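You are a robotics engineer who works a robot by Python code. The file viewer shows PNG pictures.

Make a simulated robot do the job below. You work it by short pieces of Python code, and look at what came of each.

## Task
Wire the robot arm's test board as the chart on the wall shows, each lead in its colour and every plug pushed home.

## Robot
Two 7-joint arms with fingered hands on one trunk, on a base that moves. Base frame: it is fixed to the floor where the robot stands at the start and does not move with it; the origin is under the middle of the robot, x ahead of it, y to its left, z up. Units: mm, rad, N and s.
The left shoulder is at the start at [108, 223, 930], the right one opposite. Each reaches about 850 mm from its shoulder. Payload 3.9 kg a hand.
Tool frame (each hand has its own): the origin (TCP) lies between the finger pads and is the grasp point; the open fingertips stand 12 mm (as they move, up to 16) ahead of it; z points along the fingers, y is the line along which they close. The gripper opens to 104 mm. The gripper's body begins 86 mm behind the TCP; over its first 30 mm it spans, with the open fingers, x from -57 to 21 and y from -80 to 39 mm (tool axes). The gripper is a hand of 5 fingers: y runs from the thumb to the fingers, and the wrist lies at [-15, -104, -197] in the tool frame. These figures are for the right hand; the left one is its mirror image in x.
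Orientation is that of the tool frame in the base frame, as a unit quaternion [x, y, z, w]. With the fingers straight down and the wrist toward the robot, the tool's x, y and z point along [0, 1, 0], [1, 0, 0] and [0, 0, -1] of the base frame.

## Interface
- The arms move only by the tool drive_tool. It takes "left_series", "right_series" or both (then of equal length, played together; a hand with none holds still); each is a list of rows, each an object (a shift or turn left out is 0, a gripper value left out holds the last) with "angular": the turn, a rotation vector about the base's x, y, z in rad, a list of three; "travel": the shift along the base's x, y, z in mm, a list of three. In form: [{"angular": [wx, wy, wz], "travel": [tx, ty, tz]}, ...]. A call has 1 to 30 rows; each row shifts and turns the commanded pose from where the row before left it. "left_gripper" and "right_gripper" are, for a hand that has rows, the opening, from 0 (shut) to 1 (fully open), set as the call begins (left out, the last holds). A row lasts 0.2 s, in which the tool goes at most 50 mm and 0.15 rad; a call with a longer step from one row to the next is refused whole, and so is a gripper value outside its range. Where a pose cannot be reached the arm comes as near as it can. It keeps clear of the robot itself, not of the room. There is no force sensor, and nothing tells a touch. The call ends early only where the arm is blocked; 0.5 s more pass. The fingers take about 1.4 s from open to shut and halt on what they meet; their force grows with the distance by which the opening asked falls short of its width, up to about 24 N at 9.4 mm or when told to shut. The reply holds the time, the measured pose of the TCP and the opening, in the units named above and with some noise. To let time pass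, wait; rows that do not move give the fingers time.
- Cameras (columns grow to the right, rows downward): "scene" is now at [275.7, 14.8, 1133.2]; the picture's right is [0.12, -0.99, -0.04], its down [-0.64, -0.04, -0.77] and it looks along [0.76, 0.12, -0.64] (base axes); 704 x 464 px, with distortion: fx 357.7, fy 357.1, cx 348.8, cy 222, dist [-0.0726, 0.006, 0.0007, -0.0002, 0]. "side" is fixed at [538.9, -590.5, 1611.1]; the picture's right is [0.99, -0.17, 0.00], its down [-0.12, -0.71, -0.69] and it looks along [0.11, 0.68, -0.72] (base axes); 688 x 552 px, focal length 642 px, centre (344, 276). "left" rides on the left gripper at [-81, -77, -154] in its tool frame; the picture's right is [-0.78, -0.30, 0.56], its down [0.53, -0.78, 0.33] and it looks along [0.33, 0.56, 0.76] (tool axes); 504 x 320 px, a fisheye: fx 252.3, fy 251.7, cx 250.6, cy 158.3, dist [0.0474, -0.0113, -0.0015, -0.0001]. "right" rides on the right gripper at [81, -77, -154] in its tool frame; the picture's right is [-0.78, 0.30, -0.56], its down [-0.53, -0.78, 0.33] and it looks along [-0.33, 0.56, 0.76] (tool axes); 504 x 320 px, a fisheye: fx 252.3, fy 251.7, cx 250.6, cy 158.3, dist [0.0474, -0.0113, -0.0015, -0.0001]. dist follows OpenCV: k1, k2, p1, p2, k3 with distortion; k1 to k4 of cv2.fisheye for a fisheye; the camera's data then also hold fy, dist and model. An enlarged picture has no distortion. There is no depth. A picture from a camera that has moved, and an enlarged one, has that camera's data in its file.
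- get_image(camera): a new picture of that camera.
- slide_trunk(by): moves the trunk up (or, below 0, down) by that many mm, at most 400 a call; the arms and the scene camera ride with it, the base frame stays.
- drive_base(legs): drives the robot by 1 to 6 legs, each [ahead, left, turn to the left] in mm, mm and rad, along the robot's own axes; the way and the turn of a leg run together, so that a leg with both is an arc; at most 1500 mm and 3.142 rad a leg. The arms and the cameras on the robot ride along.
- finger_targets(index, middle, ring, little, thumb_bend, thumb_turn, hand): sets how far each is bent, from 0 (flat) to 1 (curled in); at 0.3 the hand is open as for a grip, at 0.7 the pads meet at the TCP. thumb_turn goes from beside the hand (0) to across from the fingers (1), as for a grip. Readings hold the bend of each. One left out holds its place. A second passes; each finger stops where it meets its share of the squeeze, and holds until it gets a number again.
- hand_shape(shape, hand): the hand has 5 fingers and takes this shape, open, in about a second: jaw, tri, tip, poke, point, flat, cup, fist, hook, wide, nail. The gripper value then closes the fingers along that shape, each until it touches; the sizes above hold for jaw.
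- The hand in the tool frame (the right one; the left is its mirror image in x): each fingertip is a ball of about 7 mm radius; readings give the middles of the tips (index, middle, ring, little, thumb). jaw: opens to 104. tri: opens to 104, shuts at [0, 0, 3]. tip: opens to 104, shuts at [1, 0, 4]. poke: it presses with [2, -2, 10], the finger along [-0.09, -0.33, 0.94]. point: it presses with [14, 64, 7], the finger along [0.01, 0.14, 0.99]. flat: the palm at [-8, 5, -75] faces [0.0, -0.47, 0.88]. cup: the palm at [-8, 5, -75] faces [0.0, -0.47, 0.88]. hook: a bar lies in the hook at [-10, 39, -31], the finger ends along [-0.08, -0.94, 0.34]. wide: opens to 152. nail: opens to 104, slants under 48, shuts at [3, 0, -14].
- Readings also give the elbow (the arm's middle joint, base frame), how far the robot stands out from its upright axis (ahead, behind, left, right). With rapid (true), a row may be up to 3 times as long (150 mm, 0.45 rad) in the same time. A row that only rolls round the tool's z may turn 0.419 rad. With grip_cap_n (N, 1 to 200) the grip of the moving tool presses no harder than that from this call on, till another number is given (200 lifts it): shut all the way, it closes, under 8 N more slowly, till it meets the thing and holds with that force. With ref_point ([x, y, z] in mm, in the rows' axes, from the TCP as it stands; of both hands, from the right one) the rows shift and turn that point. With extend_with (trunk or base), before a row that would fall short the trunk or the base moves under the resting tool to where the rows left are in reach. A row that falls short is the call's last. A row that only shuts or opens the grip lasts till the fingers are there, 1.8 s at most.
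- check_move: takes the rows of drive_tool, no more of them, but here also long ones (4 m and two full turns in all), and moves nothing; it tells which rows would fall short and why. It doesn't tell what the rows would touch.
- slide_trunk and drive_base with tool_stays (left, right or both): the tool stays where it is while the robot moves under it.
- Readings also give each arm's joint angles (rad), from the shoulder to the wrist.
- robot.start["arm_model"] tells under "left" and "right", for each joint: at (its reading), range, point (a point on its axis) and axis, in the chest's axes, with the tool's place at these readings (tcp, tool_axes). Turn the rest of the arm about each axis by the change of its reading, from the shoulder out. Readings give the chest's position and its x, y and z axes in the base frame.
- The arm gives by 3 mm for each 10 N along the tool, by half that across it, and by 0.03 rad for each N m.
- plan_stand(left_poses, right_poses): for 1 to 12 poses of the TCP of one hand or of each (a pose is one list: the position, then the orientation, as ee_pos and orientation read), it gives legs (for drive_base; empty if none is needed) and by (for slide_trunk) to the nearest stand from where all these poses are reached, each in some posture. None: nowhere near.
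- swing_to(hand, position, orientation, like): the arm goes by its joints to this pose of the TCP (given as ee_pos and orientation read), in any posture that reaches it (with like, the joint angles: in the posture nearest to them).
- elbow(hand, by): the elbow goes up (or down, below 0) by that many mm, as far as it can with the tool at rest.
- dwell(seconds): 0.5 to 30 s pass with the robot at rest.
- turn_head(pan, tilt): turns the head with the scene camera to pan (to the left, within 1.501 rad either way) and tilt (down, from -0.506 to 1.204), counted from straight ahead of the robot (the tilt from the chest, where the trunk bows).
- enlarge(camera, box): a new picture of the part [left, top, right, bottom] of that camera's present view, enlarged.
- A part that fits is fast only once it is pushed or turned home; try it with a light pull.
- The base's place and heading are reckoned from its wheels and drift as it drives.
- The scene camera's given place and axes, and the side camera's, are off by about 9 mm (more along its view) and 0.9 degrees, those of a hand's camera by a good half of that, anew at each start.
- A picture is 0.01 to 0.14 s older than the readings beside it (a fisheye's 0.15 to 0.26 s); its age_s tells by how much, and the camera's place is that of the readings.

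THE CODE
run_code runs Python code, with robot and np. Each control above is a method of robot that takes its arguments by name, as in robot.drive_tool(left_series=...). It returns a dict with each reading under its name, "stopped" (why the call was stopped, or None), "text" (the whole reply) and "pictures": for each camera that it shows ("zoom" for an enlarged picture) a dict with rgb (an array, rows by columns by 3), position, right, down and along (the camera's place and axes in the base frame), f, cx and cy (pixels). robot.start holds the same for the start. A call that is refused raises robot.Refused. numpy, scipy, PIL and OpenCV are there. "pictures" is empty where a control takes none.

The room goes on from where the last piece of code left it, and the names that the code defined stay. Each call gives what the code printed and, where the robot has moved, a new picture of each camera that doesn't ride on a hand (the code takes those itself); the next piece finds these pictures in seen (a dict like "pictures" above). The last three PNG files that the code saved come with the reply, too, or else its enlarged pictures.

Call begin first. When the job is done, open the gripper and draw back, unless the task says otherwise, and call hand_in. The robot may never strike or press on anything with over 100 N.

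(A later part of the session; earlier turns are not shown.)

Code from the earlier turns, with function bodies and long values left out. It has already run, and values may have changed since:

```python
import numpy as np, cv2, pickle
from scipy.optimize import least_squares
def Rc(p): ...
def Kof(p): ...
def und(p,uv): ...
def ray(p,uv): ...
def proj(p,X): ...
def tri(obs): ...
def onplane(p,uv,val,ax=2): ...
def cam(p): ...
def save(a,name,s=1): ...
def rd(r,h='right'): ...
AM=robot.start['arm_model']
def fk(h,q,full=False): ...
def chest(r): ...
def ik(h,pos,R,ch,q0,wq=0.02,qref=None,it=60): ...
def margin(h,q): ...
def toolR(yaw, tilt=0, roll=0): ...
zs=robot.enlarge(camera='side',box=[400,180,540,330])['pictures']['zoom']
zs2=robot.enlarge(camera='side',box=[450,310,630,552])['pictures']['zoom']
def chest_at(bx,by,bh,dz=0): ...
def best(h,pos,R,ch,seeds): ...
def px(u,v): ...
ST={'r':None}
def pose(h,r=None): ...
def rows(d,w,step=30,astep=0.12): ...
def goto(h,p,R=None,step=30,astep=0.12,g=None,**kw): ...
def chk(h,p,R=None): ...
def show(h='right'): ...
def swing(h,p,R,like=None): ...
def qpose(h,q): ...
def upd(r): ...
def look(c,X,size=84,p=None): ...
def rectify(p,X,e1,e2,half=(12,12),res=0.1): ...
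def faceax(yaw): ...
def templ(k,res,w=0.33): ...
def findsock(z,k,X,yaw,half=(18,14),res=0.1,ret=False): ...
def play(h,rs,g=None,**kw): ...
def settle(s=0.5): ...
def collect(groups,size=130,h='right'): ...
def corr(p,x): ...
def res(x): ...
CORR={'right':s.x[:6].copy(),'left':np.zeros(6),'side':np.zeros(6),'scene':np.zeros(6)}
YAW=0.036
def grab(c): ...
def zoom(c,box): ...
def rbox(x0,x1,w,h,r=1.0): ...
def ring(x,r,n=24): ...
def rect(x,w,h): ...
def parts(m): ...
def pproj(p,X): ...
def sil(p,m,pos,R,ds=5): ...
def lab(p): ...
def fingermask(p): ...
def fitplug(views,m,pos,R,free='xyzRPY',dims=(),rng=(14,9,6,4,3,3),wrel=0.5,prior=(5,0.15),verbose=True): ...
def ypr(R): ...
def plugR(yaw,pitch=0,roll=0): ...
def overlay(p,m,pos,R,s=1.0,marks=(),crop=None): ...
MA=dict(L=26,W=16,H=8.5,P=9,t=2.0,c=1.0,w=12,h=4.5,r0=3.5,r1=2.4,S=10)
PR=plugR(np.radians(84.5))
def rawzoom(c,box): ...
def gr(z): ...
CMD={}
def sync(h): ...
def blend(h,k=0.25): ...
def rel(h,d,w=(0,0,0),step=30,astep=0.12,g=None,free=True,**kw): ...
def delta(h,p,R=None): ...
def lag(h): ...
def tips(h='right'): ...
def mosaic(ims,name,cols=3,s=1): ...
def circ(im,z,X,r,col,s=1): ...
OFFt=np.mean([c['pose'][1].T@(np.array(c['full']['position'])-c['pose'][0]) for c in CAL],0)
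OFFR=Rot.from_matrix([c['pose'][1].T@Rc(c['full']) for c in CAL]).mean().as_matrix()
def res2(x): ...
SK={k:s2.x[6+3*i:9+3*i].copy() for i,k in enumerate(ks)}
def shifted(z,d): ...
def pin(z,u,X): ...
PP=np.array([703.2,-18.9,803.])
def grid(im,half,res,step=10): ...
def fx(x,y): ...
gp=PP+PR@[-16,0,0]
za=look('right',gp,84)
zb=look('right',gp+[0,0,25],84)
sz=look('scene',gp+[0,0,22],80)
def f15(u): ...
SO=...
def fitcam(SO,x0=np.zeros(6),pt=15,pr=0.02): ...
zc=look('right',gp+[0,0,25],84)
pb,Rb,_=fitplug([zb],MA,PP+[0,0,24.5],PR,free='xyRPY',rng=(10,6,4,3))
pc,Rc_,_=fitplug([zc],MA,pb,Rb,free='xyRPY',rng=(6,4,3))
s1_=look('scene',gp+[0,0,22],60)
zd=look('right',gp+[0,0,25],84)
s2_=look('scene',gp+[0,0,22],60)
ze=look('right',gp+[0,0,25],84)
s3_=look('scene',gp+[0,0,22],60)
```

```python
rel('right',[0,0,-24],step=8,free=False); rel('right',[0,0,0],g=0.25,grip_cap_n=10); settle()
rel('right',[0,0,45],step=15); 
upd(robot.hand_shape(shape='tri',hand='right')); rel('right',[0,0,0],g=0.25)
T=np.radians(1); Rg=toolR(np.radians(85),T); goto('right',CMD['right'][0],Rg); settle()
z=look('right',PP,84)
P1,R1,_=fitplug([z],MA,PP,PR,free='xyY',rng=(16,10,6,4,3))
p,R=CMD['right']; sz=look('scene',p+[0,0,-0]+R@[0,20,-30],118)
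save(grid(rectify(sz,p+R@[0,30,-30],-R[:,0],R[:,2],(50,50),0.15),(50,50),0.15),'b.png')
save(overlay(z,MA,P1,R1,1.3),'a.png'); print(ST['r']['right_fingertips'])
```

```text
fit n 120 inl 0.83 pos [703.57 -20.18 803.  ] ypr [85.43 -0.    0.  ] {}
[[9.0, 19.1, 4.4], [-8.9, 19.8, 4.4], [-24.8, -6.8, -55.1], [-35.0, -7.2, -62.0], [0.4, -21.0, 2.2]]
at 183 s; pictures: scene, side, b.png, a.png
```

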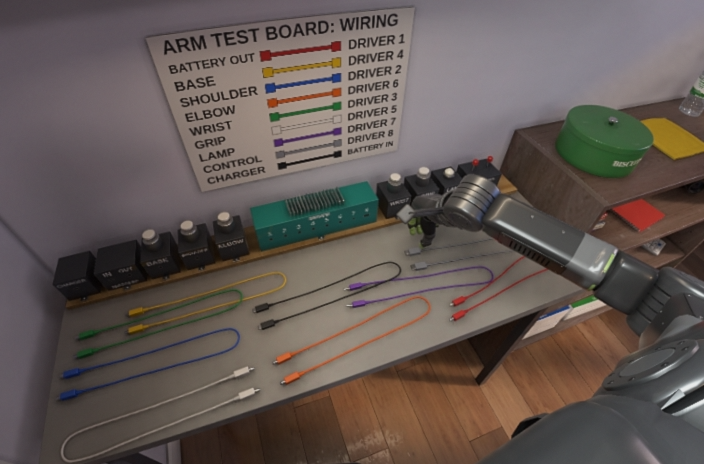

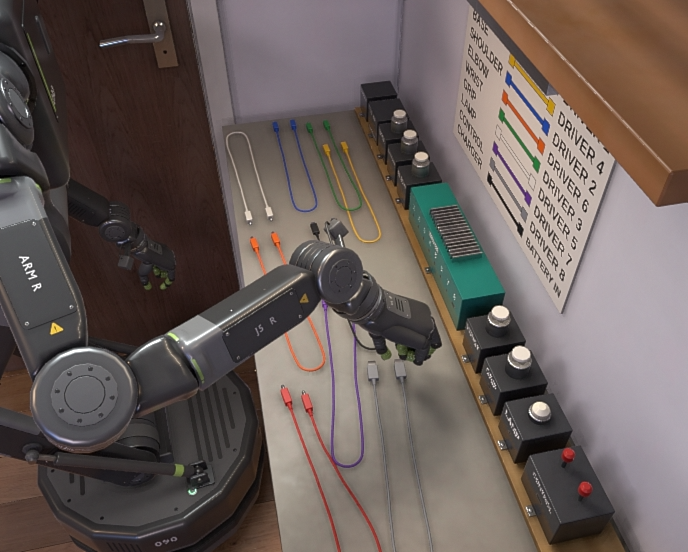

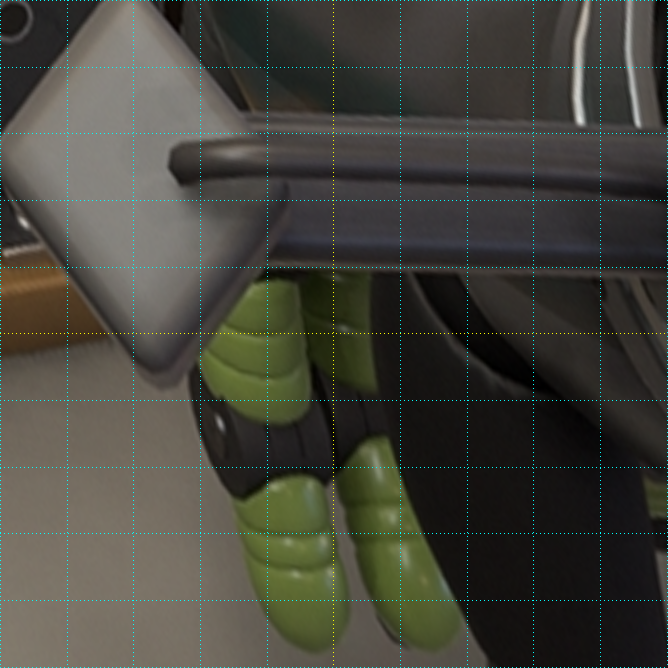

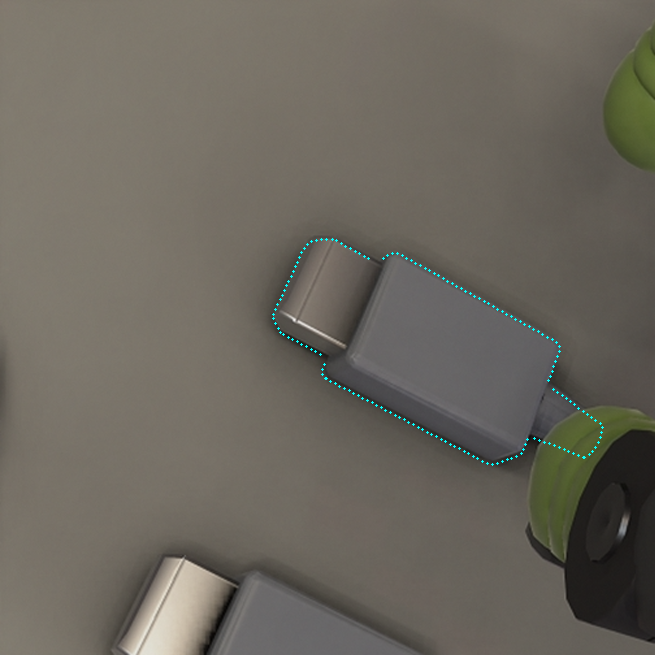

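```python
TIPS={'tri':np.array([0.2,-0.3,3.6]),'tip':np.array([0.5,-0.5,3.4])}
def descend(h,TIP,z0=810.5,zmin=803.5,press=1.2):
    tz=lambda:(CMD[h][0]+CMD[h][1]@TIP)[2]
    rel(h,[0,0,z0+5-tz()],step=12); rel(h,[0,0,z0-tz()],step=5,free=False); L=[]
    while tz()>zmin:
        rel(h,[0,0,-1.5],free=False); L.append((round(tz(),1),round(lag(h)[2],1)))
        if lag(h)[2]>2.6: break
    zc=np.mean([a+b for a,b in L[-2:]]); print('descend',[(float(a),float(b)) for a,b in L],'contact',zc)
    rel(h,[0,0,zc-press-tz()],free=False); return zc
TIP=TIPS['tri']; gp=P1+R1@[-17.5,0,0]; gp[2]=830
goto('right',gp-Rg@TIP,Rg); descend('right',TIP); settle(); gp[2]=805
z0_=look('right',gp,84)
rel('right',[0,0,0],g=0.0,grip_cap_n=12); settle(); print(ST['r']['right_width'],ST['r']['right_fingertips'],lag('right'))
za=look('right',gp,84)
rel('right',[0,0,42],step=8); settle(); print(ST['r']['right_width'],tips(),lag('right'))
zb=look('right',gp+[0,0,42],84); s1_=look('scene',gp+[0,0,42],60)
settle(4); zc=look('right',gp+[0,0,42],84); s2_=look('scene',gp+[0,0,42],60); print(ST['r']['right_width'])
mosaic([z0_['rgb'],za['rgb'],zb['rgb'],zc['rgb']]+[s['rgb'][:,100:604] for s in (s1_,s2_)],'a.png')
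```

```text
descend [(809.0, -0.5), (807.5, 0.8), (806.0, 2.2), (804.5, 3.8)] contact 808.25
12.8 [[8.0, 12.3, 4.0], [-9.3, 11.8, 4.0], [-24.7, -6.5, -58.1], [-35.8, -8.9, -64.9], [-0.6, -13.4, 3.4]] [0.53 1.67 0.95]
10.7 (array([ 8.9, 12.1,  4.4]), array([ -0.6, -13.4,   3.4])) [ 0.03 -0.8   0.19]
11.8
at 196 s; pictures: scene, side, a.png
```

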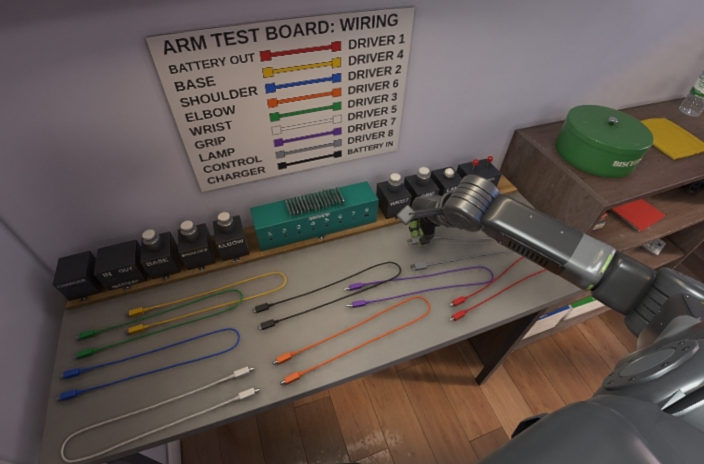

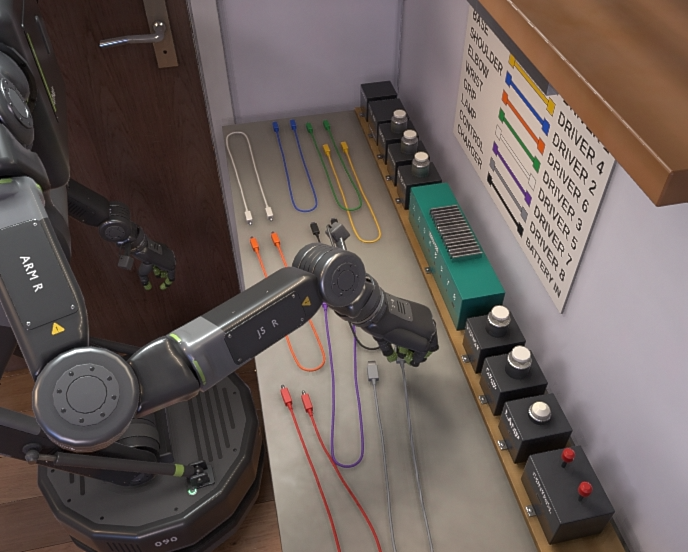

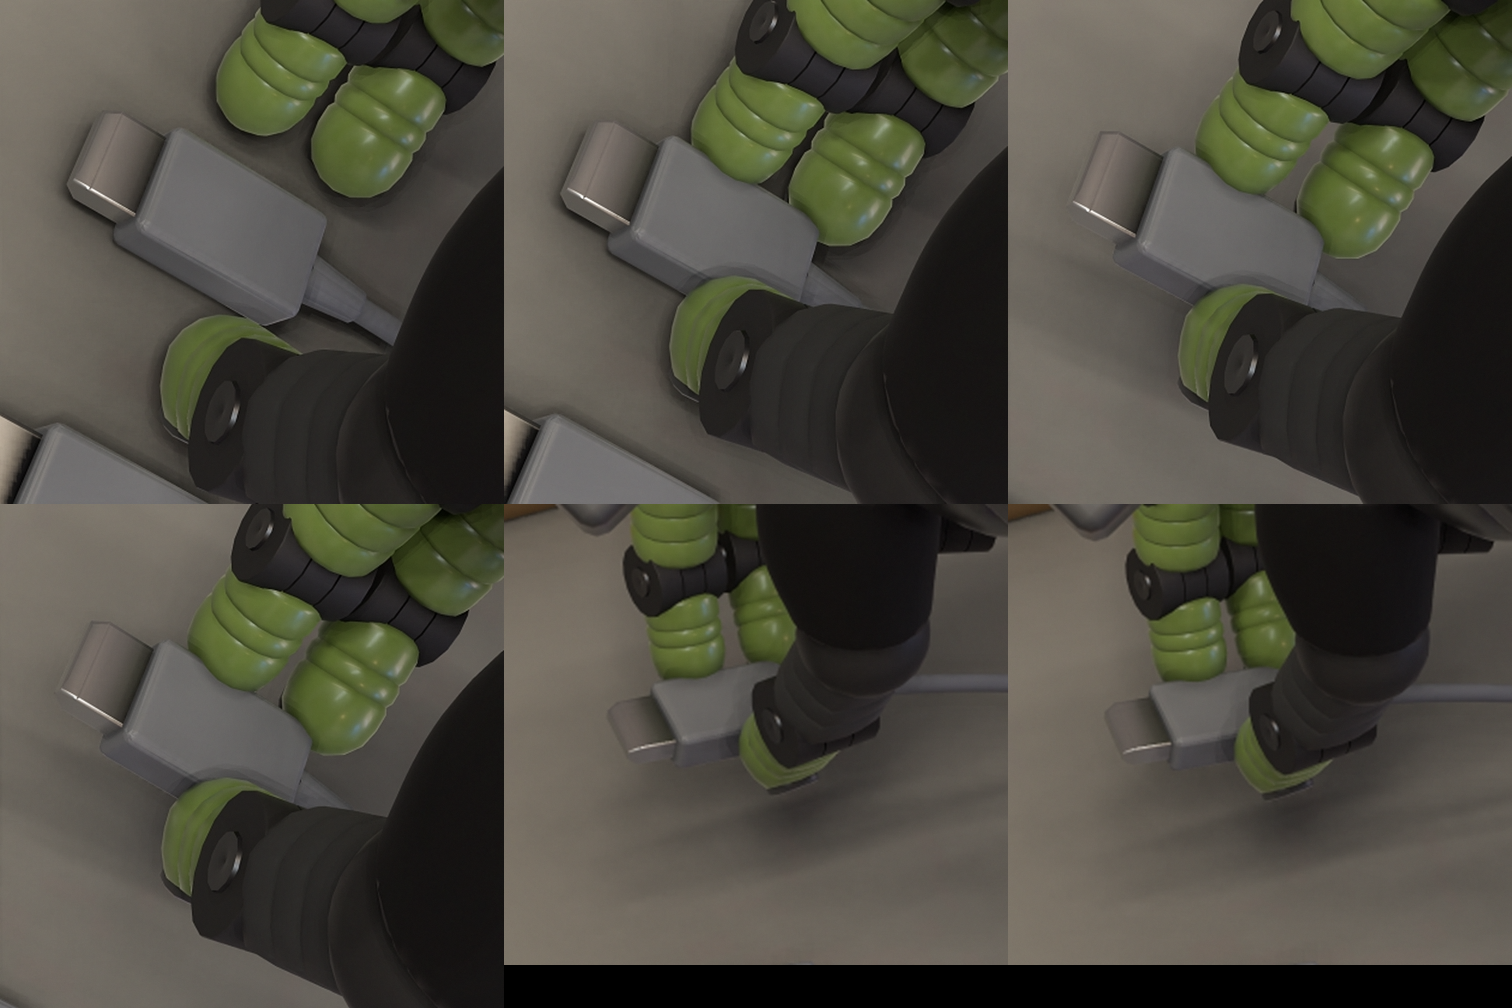

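```python
nrm=np.array([np.cos(YAW),np.sin(YAW),0]); lat=np.array([-np.sin(YAW),np.cos(YAW),0])
Ri=toolR(YAW,T)
tp_=SK['CO']-nrm*(26.5+75)+[0,0,8]
print(chk('right',tp_,Ri).split('\n')[0])
goto('right',tp_,Ri,step=30,astep=0.12,g=0.0,grip_cap_n=200); settle(); show()
X=CMD['right'][0]+nrm*8+[0,0,-6]
za=look('right',X,84); sa=look('side',X,115); ha=look('scene',X,80); zsock=look('right',SK['CO'],110)
mosaic([za['rgb'],zsock['rgb'],sa['rgb'],ha['rgb']],'a.png',cols=2)
```

```text
every row is in reach
right t 199.5 p [ 718.5 -284.8  854.1] x [0.999, 0.034, 0.022] y [0.034, -0.999, 0.002] w 9.8 q [0.527, 0.855, -0.239, 1.121, 0.209, -1.545, 1.496] elb [393.4, -151.0, 1049.4]
at 200 s; pictures: scene, side, a.png
```

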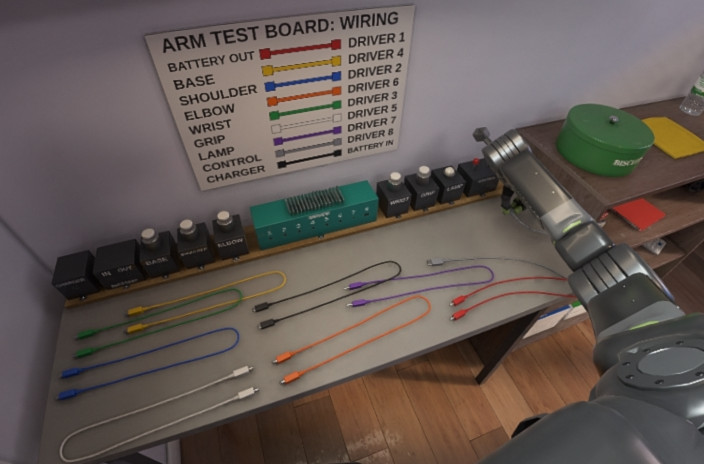

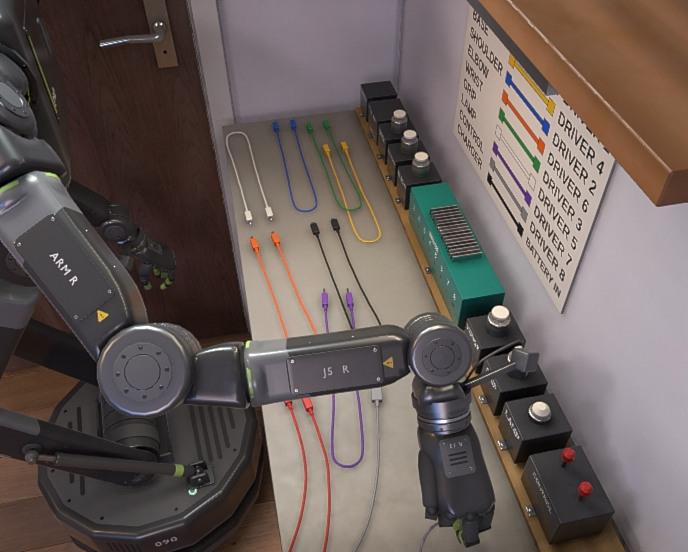

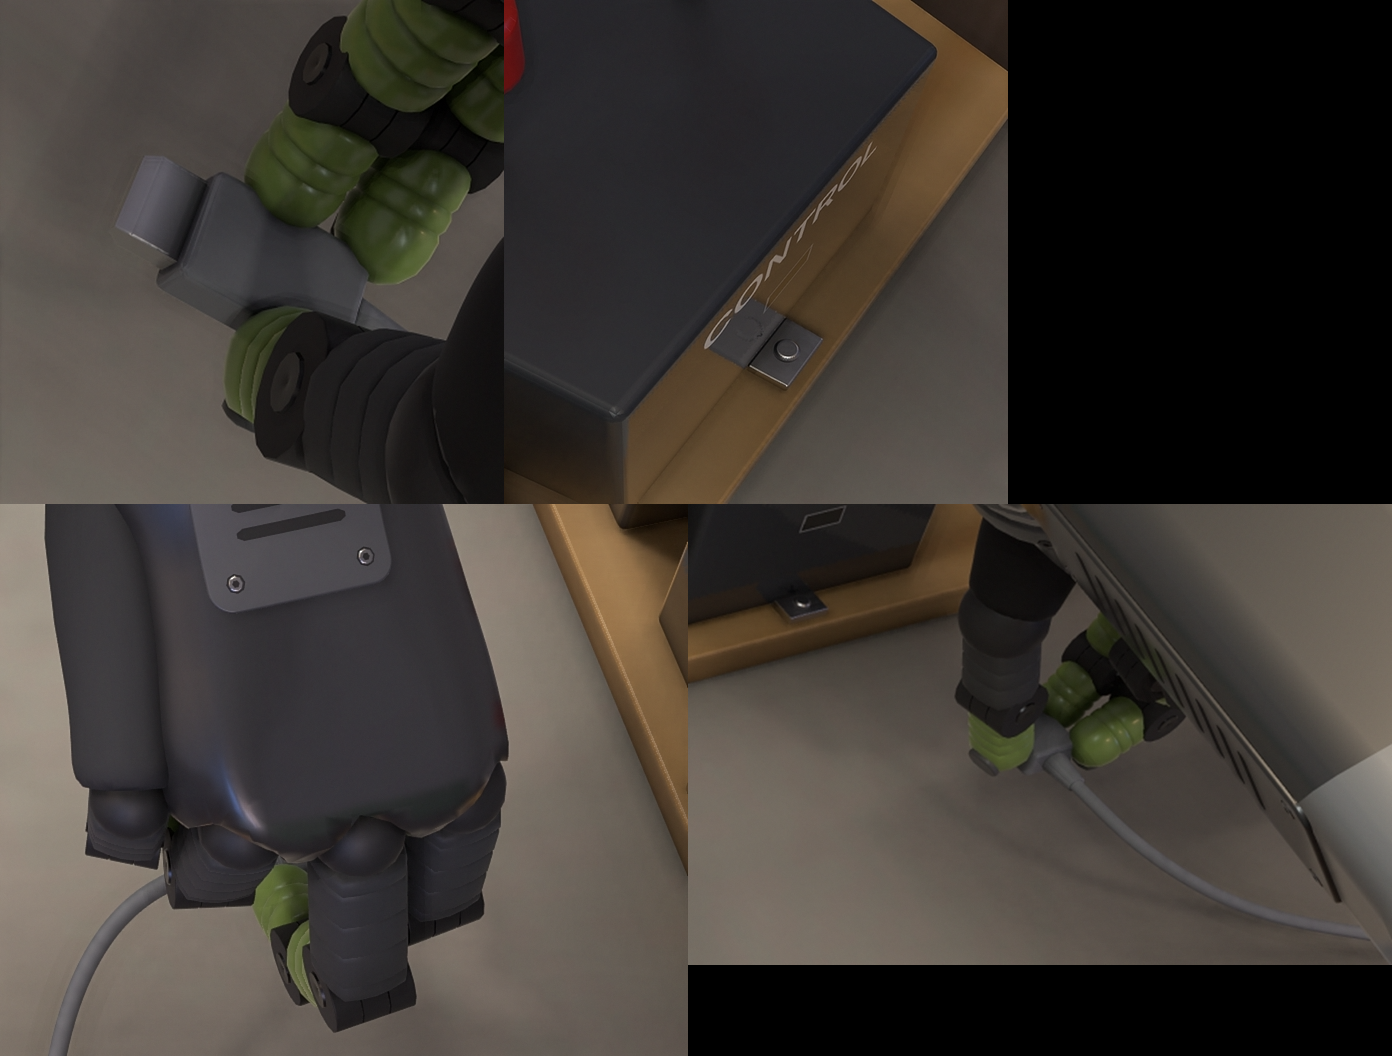

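```python
zh=look('scene',[660,-330,800],200)
full=grab('right')
p,R=CMD['right']
best_=None
for pit in [10,20,30]:
    R0=plugR(YAW,np.radians(pit)); c0=p+R@TIP+[0,0,-4]; P0=c0+R0@[17,0,0]
    Pf,Rf,_=fitplug([za],MA,P0,R0,free='xyzPY',rng=(16,10,6,4,3),prior=(1.5,0.2))
    if pit==20: best_=(Pf,Rf)
mosaic([zh['rgb'],full['rgb'],overlay(za,MA,*best_)],'a.png')
```

```text
fit n 65 inl 0.69 pos [ 732.35 -287.8   837.55] ypr [-2.45 -5.56  0.19] {}
fit n 39 inl 0.89 pos [ 734.07 -284.07  851.78] ypr [ 4.5  19.43 -0.8 ] {}
fit n 34 inl 0.93 pos [ 732.16 -283.89  854.89] ypr [ 2.59 28.99 -0.23] {}
at 200 s; pictures: a.png
```

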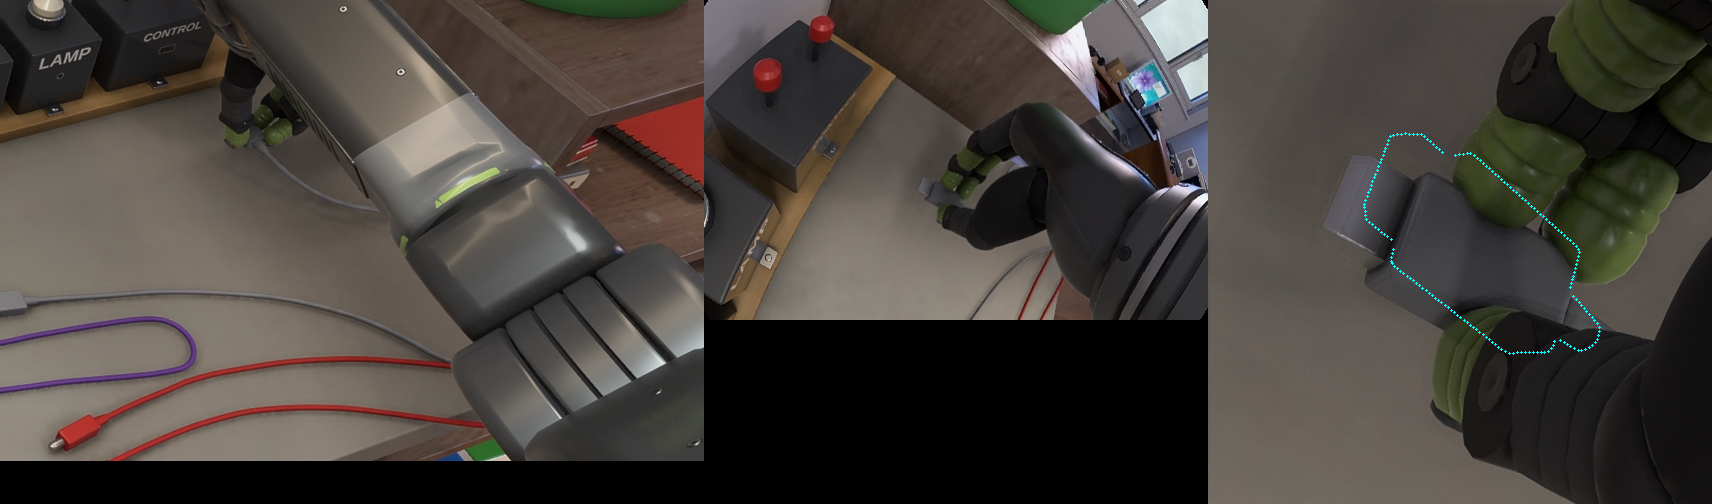

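```python
goto('right',[725,-60,835],toolR(np.radians(75),T),step=20,astep=0.1,g=0.0,grip_cap_n=6); settle(); show()
X=CMD['right'][0]+[0,8,-6]
za=look('right',X,84); zh=look('scene',[600,-300,800],220)
mosaic([za['rgb'],zh['rgb']],'a.png')
```

```text
right t 203.1 p [727.7 -59.  833.8] x [0.263, 0.965, 0.014] y [0.965, -0.263, 0.005] w 9.1 q [0.293, 0.937, -0.426, 1.676, 0.492, -1.098, 0.869] elb [346.7, -172.0, 1043.6]
at 203 s; pictures: scene, side, a.png
```

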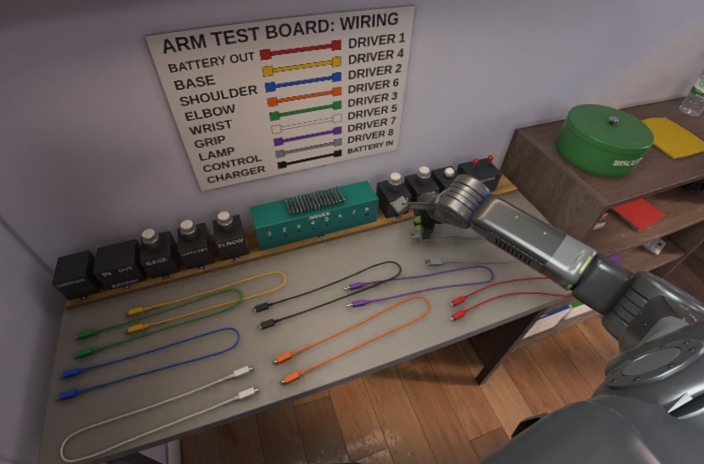

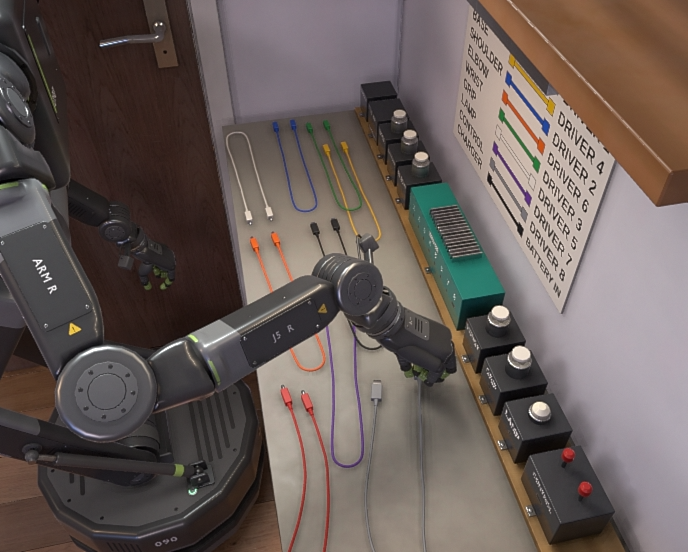

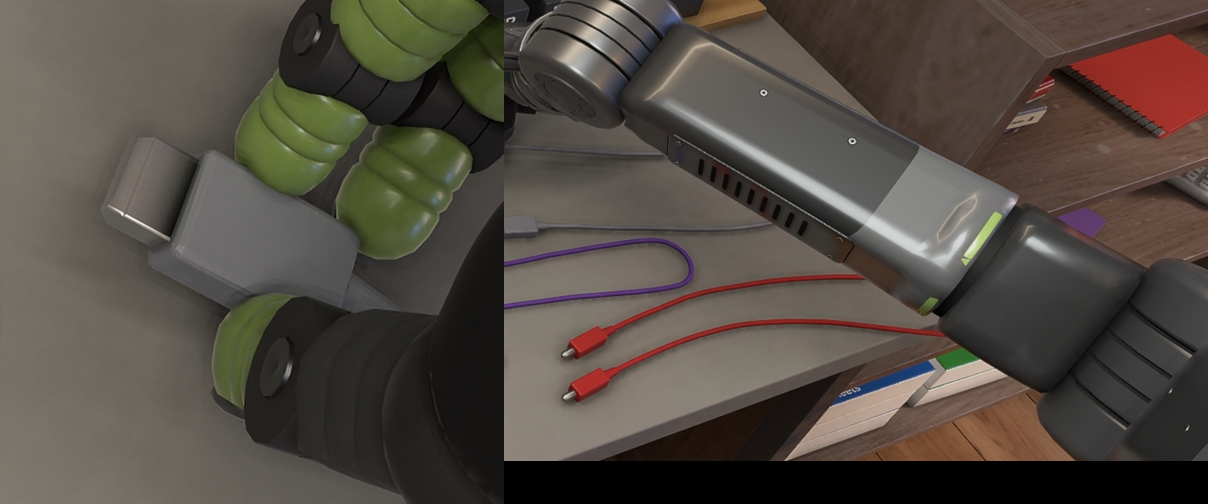

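```python
goto('right',[725,-50,812.5],toolR(np.radians(82),T),step=8,free=False); rel('right',[0,0,0],g=0.25); settle()
rel('right',[0,0,70],step=20)
goto('right',[560,-110,880],toolR(np.radians(90),np.radians(15))); settle(); show()
full=grab('right'); r1=look('right',[545,-55,805],90)
goto('right',[600,-50,880],toolR(np.radians(130),np.radians(0))); settle()
r2=look('right',[545,-55,805],90)
goto('right',[660,60,880],toolR(np.radians(90),np.radians(10))); settle()
u1=look('right',[640,130,805],90)
mosaic([r1['rgb'],r2['rgb'],u1['rgb'],full['rgb']],'a.png')
```

```text
right t 209.8 p [ 560.1 -110.7  880. ] x [0.002, 0.965, 0.262] y [1.0, -0.001, -0.002] w 24.8 q [0.281, 1.815, -1.119, 2.011, 0.208, -0.103, 1.754] elb [273.6, -247.2, 1295.9]
at 214 s; pictures: scene, side, a.png
```

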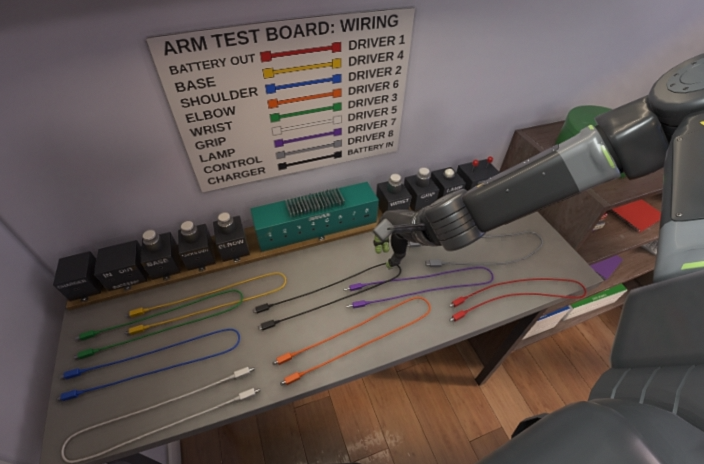

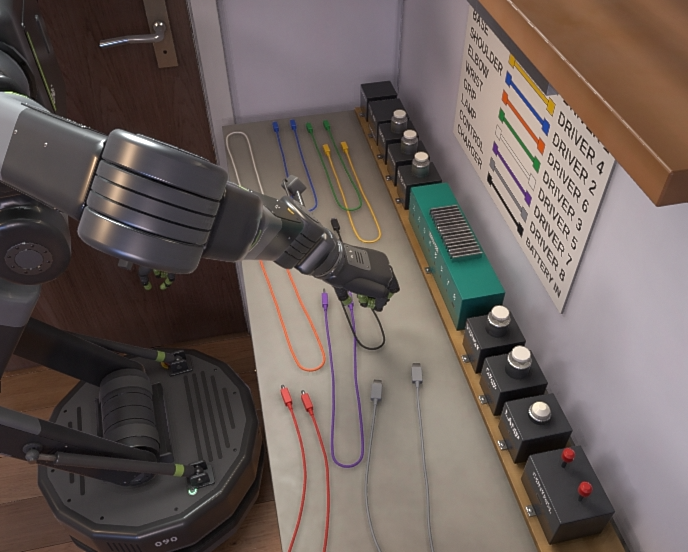

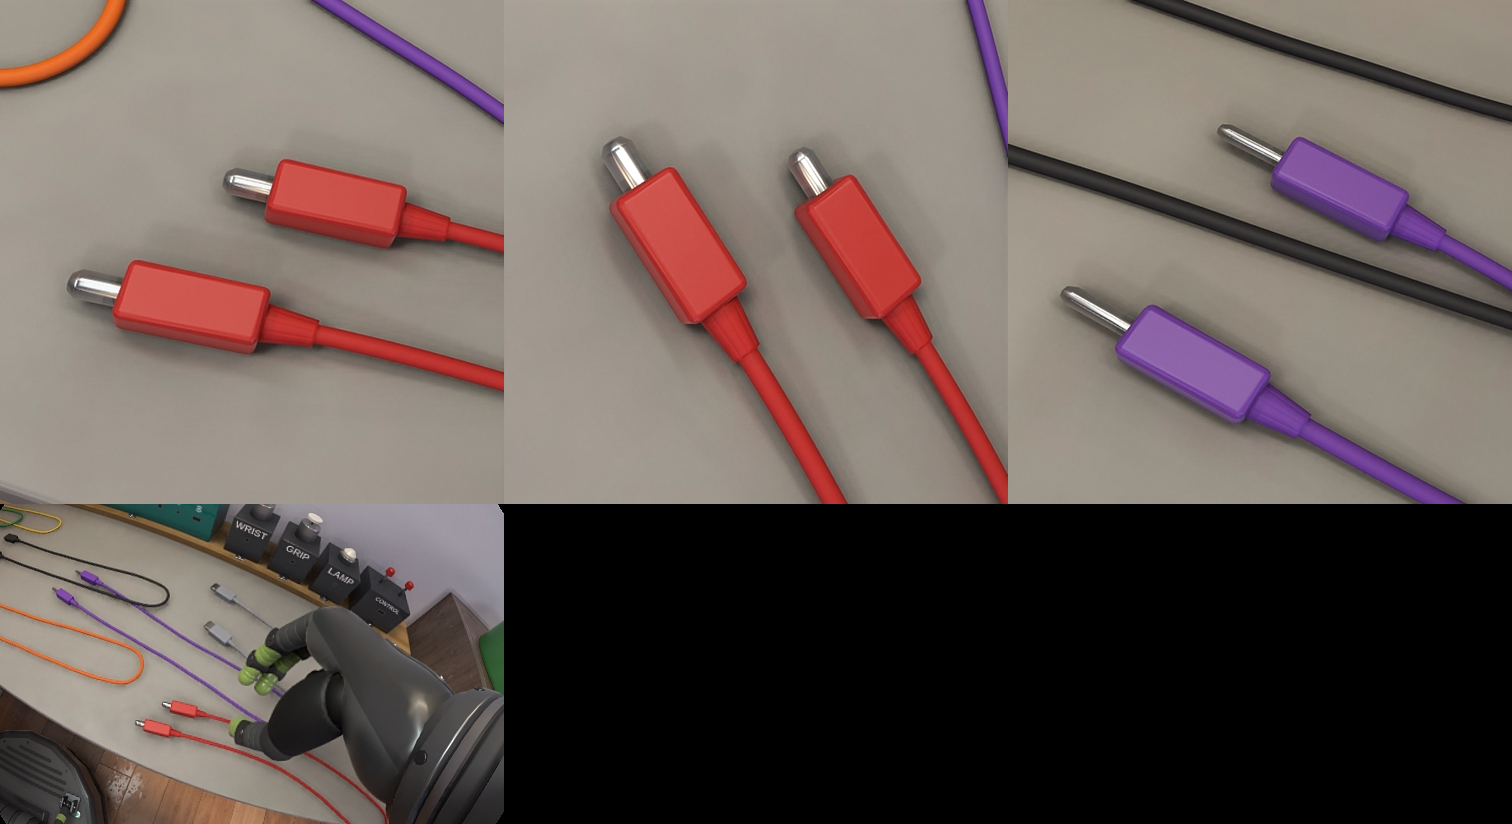

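```python
ZT=799.0
def initplug(z,m,ut,ur,zc=None):
    zc=zc or ZT+m['H']/2
    a=onplane(z,ut,zc); b=onplane(z,ur,zc); d=a-b; yaw=np.arctan2(d[1],d[0]); R=plugR(yaw)
    mid=(a+b)/2; return mid+R@[(m['L']+m['S']-m['P'])/2,0,0],R,np.linalg.norm(d)
MB=dict(L=26,W=12,H=11,P=9.5,t=2.0,c=1.2,d=5.5,r0=3.5,r1=2.4,S=10)
MJ=dict(L=24,W=10.5,H=10,P=14,t=1.5,c=0.8,d=3.5,r0=3.5,r1=2.4,S=10)
ims=[]
for z,m,a,b in [(r1,MB,(68,284),(318,333)),(r2,MB,(112,139),(245,355)),(u1,MJ,(54,290),(298,427))]:
    P0,R0,l=initplug(z,m,a,b); print(l)
    P0,R0,_=fitplug([z],m,P0,R0,free='xyY',rng=(10,6))
    P0,R0,m2=fitplug([z],m,P0,R0,free='xyY',dims=['L','W','H','P','d','r0','r1'],rng=(6,4,3,3)); ims.append(overlay(z,m2,P0,R0,2,crop=620))
mosaic(ims,'a.png')
```

```text
45.65316568017186
fit n 113 inl 0.45 pos [523.22 -35.59 804.5 ] ypr [101.91  -0.     0.  ] {}
fit n 117 inl 1.0 pos [524.01 -35.46 804.5 ] ypr [100.48  -0.     0.  ] {'L': 25.62, 'W': 10.43, 'H': 12.26, 'P': 9.4, 'd': 5.35, 'r0': 3.58, 'r1': 2.44}
45.948159000661406
fit n 114 inl 0.53 pos [525.31 -37.04 804.5 ] ypr [99.21 -0.    0.  ] {}
fit n 120 inl 0.98 pos [524.58 -37.18 804.5 ] ypr [100.35  -0.     0.  ] {'L': 25.83, 'W': 10.91, 'H': 10.53, 'P': 9.41, 'd': 2.38, 'r0': 3.58, 'r1': 2.51}
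50.62568524661821
fit n 123 inl 0.35 pos [612.44 143.91 804.  ] ypr [84.04 -0.    0.  ] {}
fit n 125 inl 0.98 pos [612.67 144.88 804.  ] ypr [83.66 -0.    0.  ] {'L': 25.67, 'W': 9.61, 'H': 11.49, 'P': 15.27, 'd': 0.97, 'r0': 3.57, 'r1': 2.47}
at 214 s; pictures: a.png
```

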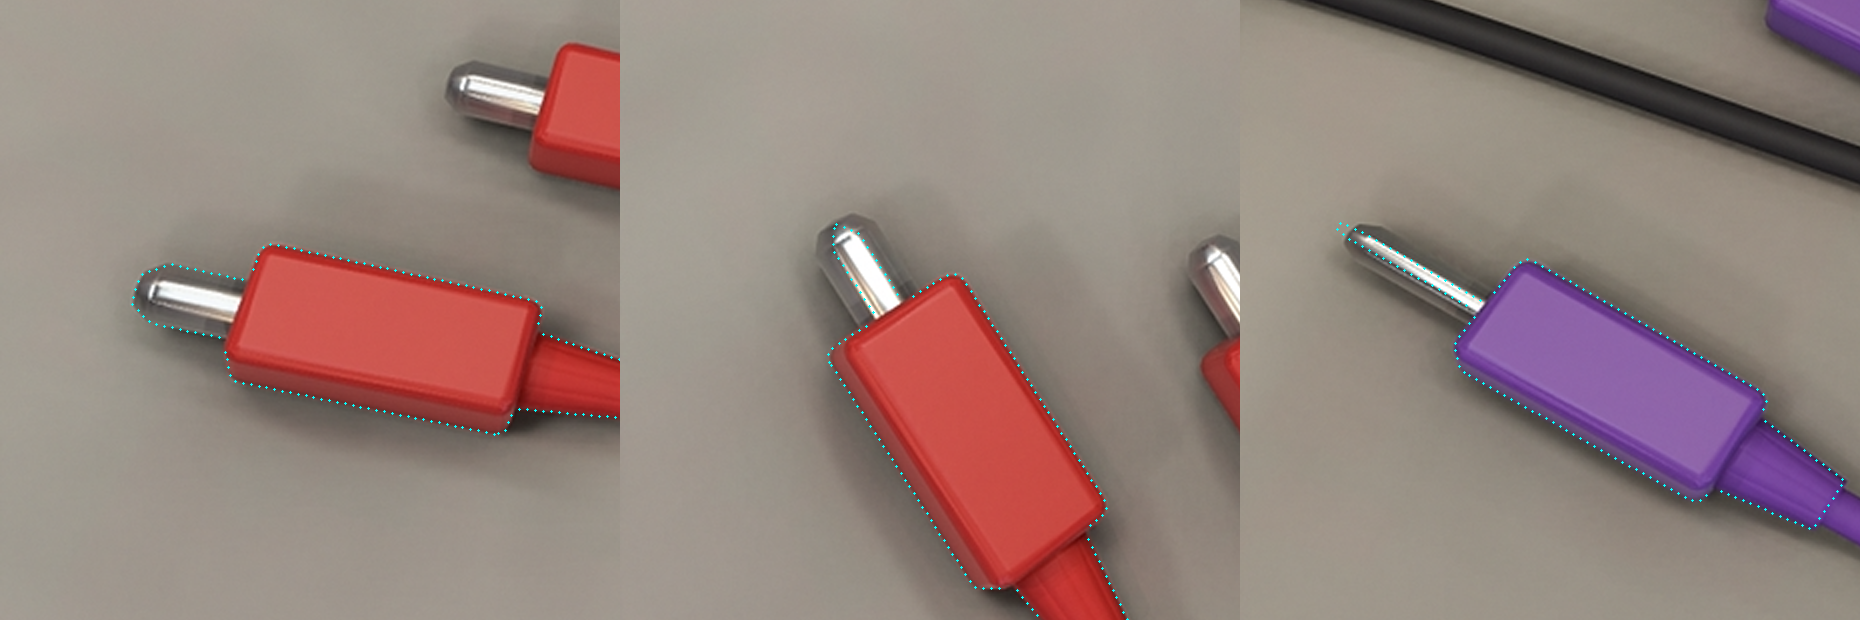

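```python
MB=dict(L=26,W=11,H=11,P=9.5,t=2.0,c=1.3,d=5.5,r0=3.6,r1=2.45,S=10)
MJ=dict(L=26,W=10,H=10,P=14,t=1.5,c=0.9,d=3.5,r0=3.6,r1=2.45,S=10)
lib8='''
def spheres(h,q,ch):
    x,R,P,A=fk(h,q,True); c,C=ch; x=C@x+c; R=C@R; P=P@C.T+c; sx=1 if h=='right' else -1
    S=[(P[1]*(1-t)+P[3]*t,55) for t in(.4,.7)]+[(P[3],68)]+[(P[3]*(1-t)+P[5]*t,46) for t in(.25,.5,.75)]+[(P[5],58),(P[6],45)]
    for pt,r in [((-15,-60,-135),45),((-15,-25,-95),42),((-18,10,-65),42),((-5,-35,-45),22),((0,25,-20),22),((-35,25,-35),22),((0,0,0),22),((86,-86,-166),24)]:
        S.append((x+R@(np.array(pt)*[sx,1,1]),r))
    return np.array([s[0] for s in S]),np.array([s[1] for s in S],float)
def boxd(P,lo,hi):
    d=np.maximum(np.array(lo)-P,P-np.array(hi)); return np.linalg.norm(np.maximum(d,0),axis=1)+np.minimum(d.max(1),0)
def toboard(P):
    n=np.array([np.cos(YAW),np.sin(YAW),0]);l=np.array([-np.sin(YAW),np.cos(YAW),0]); d=P-SK['D8']
    return np.c_[d@n,d@l+48,P[:,2]]
OBST={'table':([-322,-420,760],[110,725,800]),'boxes':([-2,-340,790],[110,720,888]),'knobs':([20,-320,790],[60,560,912]),'back':([105,-2000,0],[500,2000,2000]),'left':([-2000,765,0],[500,1000,2000]),'handle':([-560,735,940],[-380,800,1060]),'cab':([-230,-1400,0],[110,-420,925]),'shelf':([-130,-600,1400],[110,800,1460]),'leg':([-320,660,0],[-270,720,770])}
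def clear(h,q,ch):
    P,r=spheres(h,q,ch); B=toboard(P); d={k:(boxd(B,*v)-r).min() for k,v in OBST.items()}; k=min(d,key=d.get); return d[k],k
def armgap(ql,qr,ch):
    A,a=spheres('left',ql,ch);B,b=spheres('right',qr,ch); return (np.linalg.norm(A[:,None]-B[None],axis=2)-a[:,None]-b[None]).min()
def pathclear(h,q0,q1,ch,n=15):
    return min((clear(h,np.array(q0)*(1-s)+np.array(q1)*s,ch)+(round(s,2),) for s in np.linspace(0,1,n)),key=lambda t:t[0])
def Q(h): return np.array(ST['r'][h+'_joint angles'])
def campose(h,q,ch):
    x,R=fk(h,q); c,C=ch; x=C@x+c; R=C@R; M=np.diag([1. if h=='right' else -1,1,1]); Rr=M@OFFR
    if h=='left': Rr=Rr*[-1,1,1]
    return x+R@(M@OFFt),R@Rr
def obsq(h,target,cpos,ch,seed,other=None,zmin=25):
    rg=np.array(AM[h]['range']); want=np.array([0.35 if h=='left' else -0.35,-0.2])
    def f(q):
        c,R=campose(h,q,ch); v=R.T@(np.array(target)-c); ang=np.array([np.arctan2(v[0],v[2]),np.arctan2(v[1],np.hypot(v[0],v[2]))])
        P,r=spheres(h,q,ch);B=toboard(P); pen=np.concatenate([np.maximum(0,45-(boxd(B,*v_)-r)) for v_ in OBST.values()])
        e=ang-want; e=e*0.5+np.sign(e)*np.maximum(0,abs(e)-[0.3,0.2])*15
        out=[(c-cpos)/40,e*3,pen/4,np.maximum(0,0.3-margin(h,q))*10,(q-np.array(seed))*0.15]
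        if other is not None:
            g=armgap(q,other,ch) if h=='left' else armgap(other,q,ch); out.append([max(0,70-g)/4])
        return np.concatenate(out)
    s=least_squares(f,np.clip(seed,rg[:,0]+.06,rg[:,1]-.06),bounds=(rg[:,0]+.05,rg[:,1]-.05)); q=s.x; c,R=campose(h,q,ch); v=R.T@(np.array(target)-c)
    return q,s.cost,c,np.degrees([np.arctan2(v[0],v[2]),np.arctan2(v[1],np.hypot(v[0],v[2]))])
def swingq(h,q,n=1):
    q0=Q(h)
    for s in np.arange(1,n+1)/n:
        qq=q0*(1-s)+np.array(q)*s; p,R=qpose(h,qq); swing(h,p,R,qq)
    CMD[h]=[p,R]; blend(h,0.2)
'''
open('/workdir/lib8.py','w').write(lib8); exec(lib8)
ch=chest(ST['r'])
pl=grab('left'); print(pl['position'],Rc(pl).T.ravel(),'\n',campose('left',Q('left'),ch)[0],campose('left',Q('left'),ch)[1].T.ravel())
print('now',clear('left',Q('left'),ch),clear('right',Q('right'),ch))
for k in ['CO','D8','D1']:
    qr,e,_=ik('right',SK[k]-nrm*30,Ri,ch,[0.6,0.6,-0.4,1.3,0.1,-1.6,1.6]); print(k,'right',qr,round(e,1))
    for seed in [[0.8,0.0,-0.3,1.2,0,0,0],[0.8,0.1,-0.5,1.2,0.8,-0.6,0.5],[1.0,0.3,-1,1.3,1.2,-1,1.0]]:
        q,cst,c,a=obsq('left',SK[k],np.array([640,max(SK[k][1]+320,220),960]),ch,seed,qr); print('  ',q,round(cst,1),c,a,clear('left',q,ch),armgap(q,qr,ch).round(),qpose('left',q)[0])
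```

```text
[227.4 466.4 624.8] [-0.36 -0.79 -0.5  -0.89  0.45 -0.05  0.27  0.43 -0.86] 
 [227.04 466.41 624.65] [-0.36 -0.78 -0.5  -0.89  0.45 -0.05  0.27  0.43 -0.86]
now (np.float64(125.5174078222409), 'left') (np.float64(58.35473187579305), 'table')
CO right [ 0.95  0.66 -0.4   0.5   0.07 -1.29  1.41] 0.1
   [ 0.5  -0.09 -0.88  1.14  0.62 -0.2   0.66] 1.3 [585.97 219.03 990.21] [34.72 -0.  ] (np.float64(44.565107218776646), 'boxes') 250.0 [706.89 134.7  869.73]
   [ 0.82 -0.12 -1.25  0.76  2.56 -0.44 -0.83] 0.6 [614.32 230.48 989.51] [15.04 -6.43] (np.float64(44.780657150618254), 'table') 237.0 [685.36  95.48 875.6 ]
   [ 0.74 -0.03 -1.25  1.04  1.1  -0.03  0.7 ] 1.0 [602.24 220.67 997.7 ] [27.62 -0.  ] (np.float64(44.691756069271264), 'table') 254.0 [702.57 113.14 876.79]
D8 right [ 0.79  0.27 -0.53  1.07 -0.08 -1.91  1.84] 0.1
   [ 0.42  0.23 -0.82  1.42  0.69 -0.19  0.59] 2.2 [566.28 340.63 979.35] [27.05  0.  ] (np.float64(43.95103778519956), 'table') 134.0 [705.95 278.33 865.95]
   [ 0.78  0.15 -0.73  1.34  0.85 -0.64 -0.05] 4.7 [ 637.03  336.39 1075.96] [37.24 -2.58] (np.float64(43.90567922432331), 'knobs') 84.0 [794.13 302.71 973.81]
   [ 0.52  0.23 -0.83  1.34  1.3  -0.41  0.42] 1.2 [ 612.5   365.66 1014.42] [17.64 -0.  ] (np.float64(44.531206659910254), 'table') 119.0 [698.73 259.07 882.31]
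D1 right [ 1.1  -0.34 -0.25  0.29 -0.5  -1.73  2.09] 0.1
   [ 1.17  0.31 -0.75  0.82  1.24 -1.41 -0.45] 13.1 [ 699.46  519.29 1139.32] [ 20.07 -22.92] (np.float64(43.2258330760516), 'knobs') 70.0 [766.02 520.84 960.95]
   [ 1.14  0.29 -0.55  1.33  1.06 -1.22 -1.24] 18.9 [ 650.88  514.09 1188.58] [ 37.24 -23.12] (np.float64(42.51757019902823), 'handle') 68.0 [ 827.72  460.43 1142.79]
   [ 0.19  0.26 -0.15  1.6   1.42 -1.25  1.71] 0.0 [640.15 592.93 960.11] [ 19.46 -11.97] (np.float64(44.99630912345958), 'table') 90.0 [627.09 407.78 917.72]
at 214 s; pictures: none, as the robot has not moved
```

```python
def selfgap(h,q):
    P,r=spheres(h,q,(np.zeros(3),np.eye(3))); return (boxd(P[2:],[-120,-130,-500],[130,130,330])-r[2:]).min()
def segscore(h,a,b,ch,other=None,n=9):
    m=1e9
    for s in np.linspace(0,1,n):
        q=a*(1-s)+b*s; m=min(m,clear(h,q,ch)[0],selfgap(h,q)+20)
        if other is not None: m=min(m,armgap(q,other,ch) if h=='left' else armgap(other,q,ch))
    return m
qo=np.array([0.52,0.15,-0.83,1.34,1.3,-0.41,0.42]); ql=Q('left'); qr=Q('right')
cands=[]
for q1 in [-1.1,-0.9,-0.7]:
  for q3 in [0,-0.3]:
    for q6 in [0,0.6,1.2]:
        a=np.array([q1,0.1,q3,1.6,0,q6,0]); b=np.array([q1+0.3,0.1,q3,2.45,0,q6,0]); c=np.array([0.2,0.1,-0.3,2.2,0.6,0,0.2])
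        sc_=[segscore('left',u,v,ch,qr) for u,v in [(ql,a),(a,b),(b,c),(c,qo)]]; cands.append((min(sc_),a,b,c,np.round(sc_)))
cands.sort(key=lambda t:-t[0])
for c in cands[:4]: print(c)
print(armgap(qo,qr,ch))
```

```text
(np.float64(15.035742206022633), array([-0.7,  0.1,  0. ,  1.6,  0. ,  1.2,  0. ]), array([-0.4 ,  0.1 ,  0.  ,  2.45,  0.  ,  1.2 ,  0.  ]), array([ 0.2,  0.1, -0.3,  2.2,  0.6,  0. ,  0.2]), array([18., 15., 69., 54.]))
(np.float64(9.391596499056192), array([-0.9,  0.1,  0. ,  1.6,  0. ,  0.6,  0. ]), array([-0.6 ,  0.1 ,  0.  ,  2.45,  0.  ,  0.6 ,  0.  ]), array([ 0.2,  0.1, -0.3,  2.2,  0.6,  0. ,  0.2]), array([20.,  9., 52., 54.]))
(np.float64(5.651703480120576), array([-0.9,  0.1,  0. ,  1.6,  0. ,  1.2,  0. ]), array([-0.6 ,  0.1 ,  0.  ,  2.45,  0.  ,  1.2 ,  0.  ]), array([ 0.2,  0.1, -0.3,  2.2,  0.6,  0. ,  0.2]), array([18.,  6., 34., 54.]))
(np.float64(1.4052939583505122), array([-1.1,  0.1,  0. ,  1.6,  0. ,  0. ,  0. ]), array([-0.8 ,  0.1 ,  0.  ,  2.45,  0.  ,  0.  ,  0.  ]), array([ 0.2,  0.1, -0.3,  2.2,  0.6,  0. ,  0.2]), array([22.,  1., 15., 54.]))
116.02912415632898
at 214 s; pictures: none, as the robot has not moved
```

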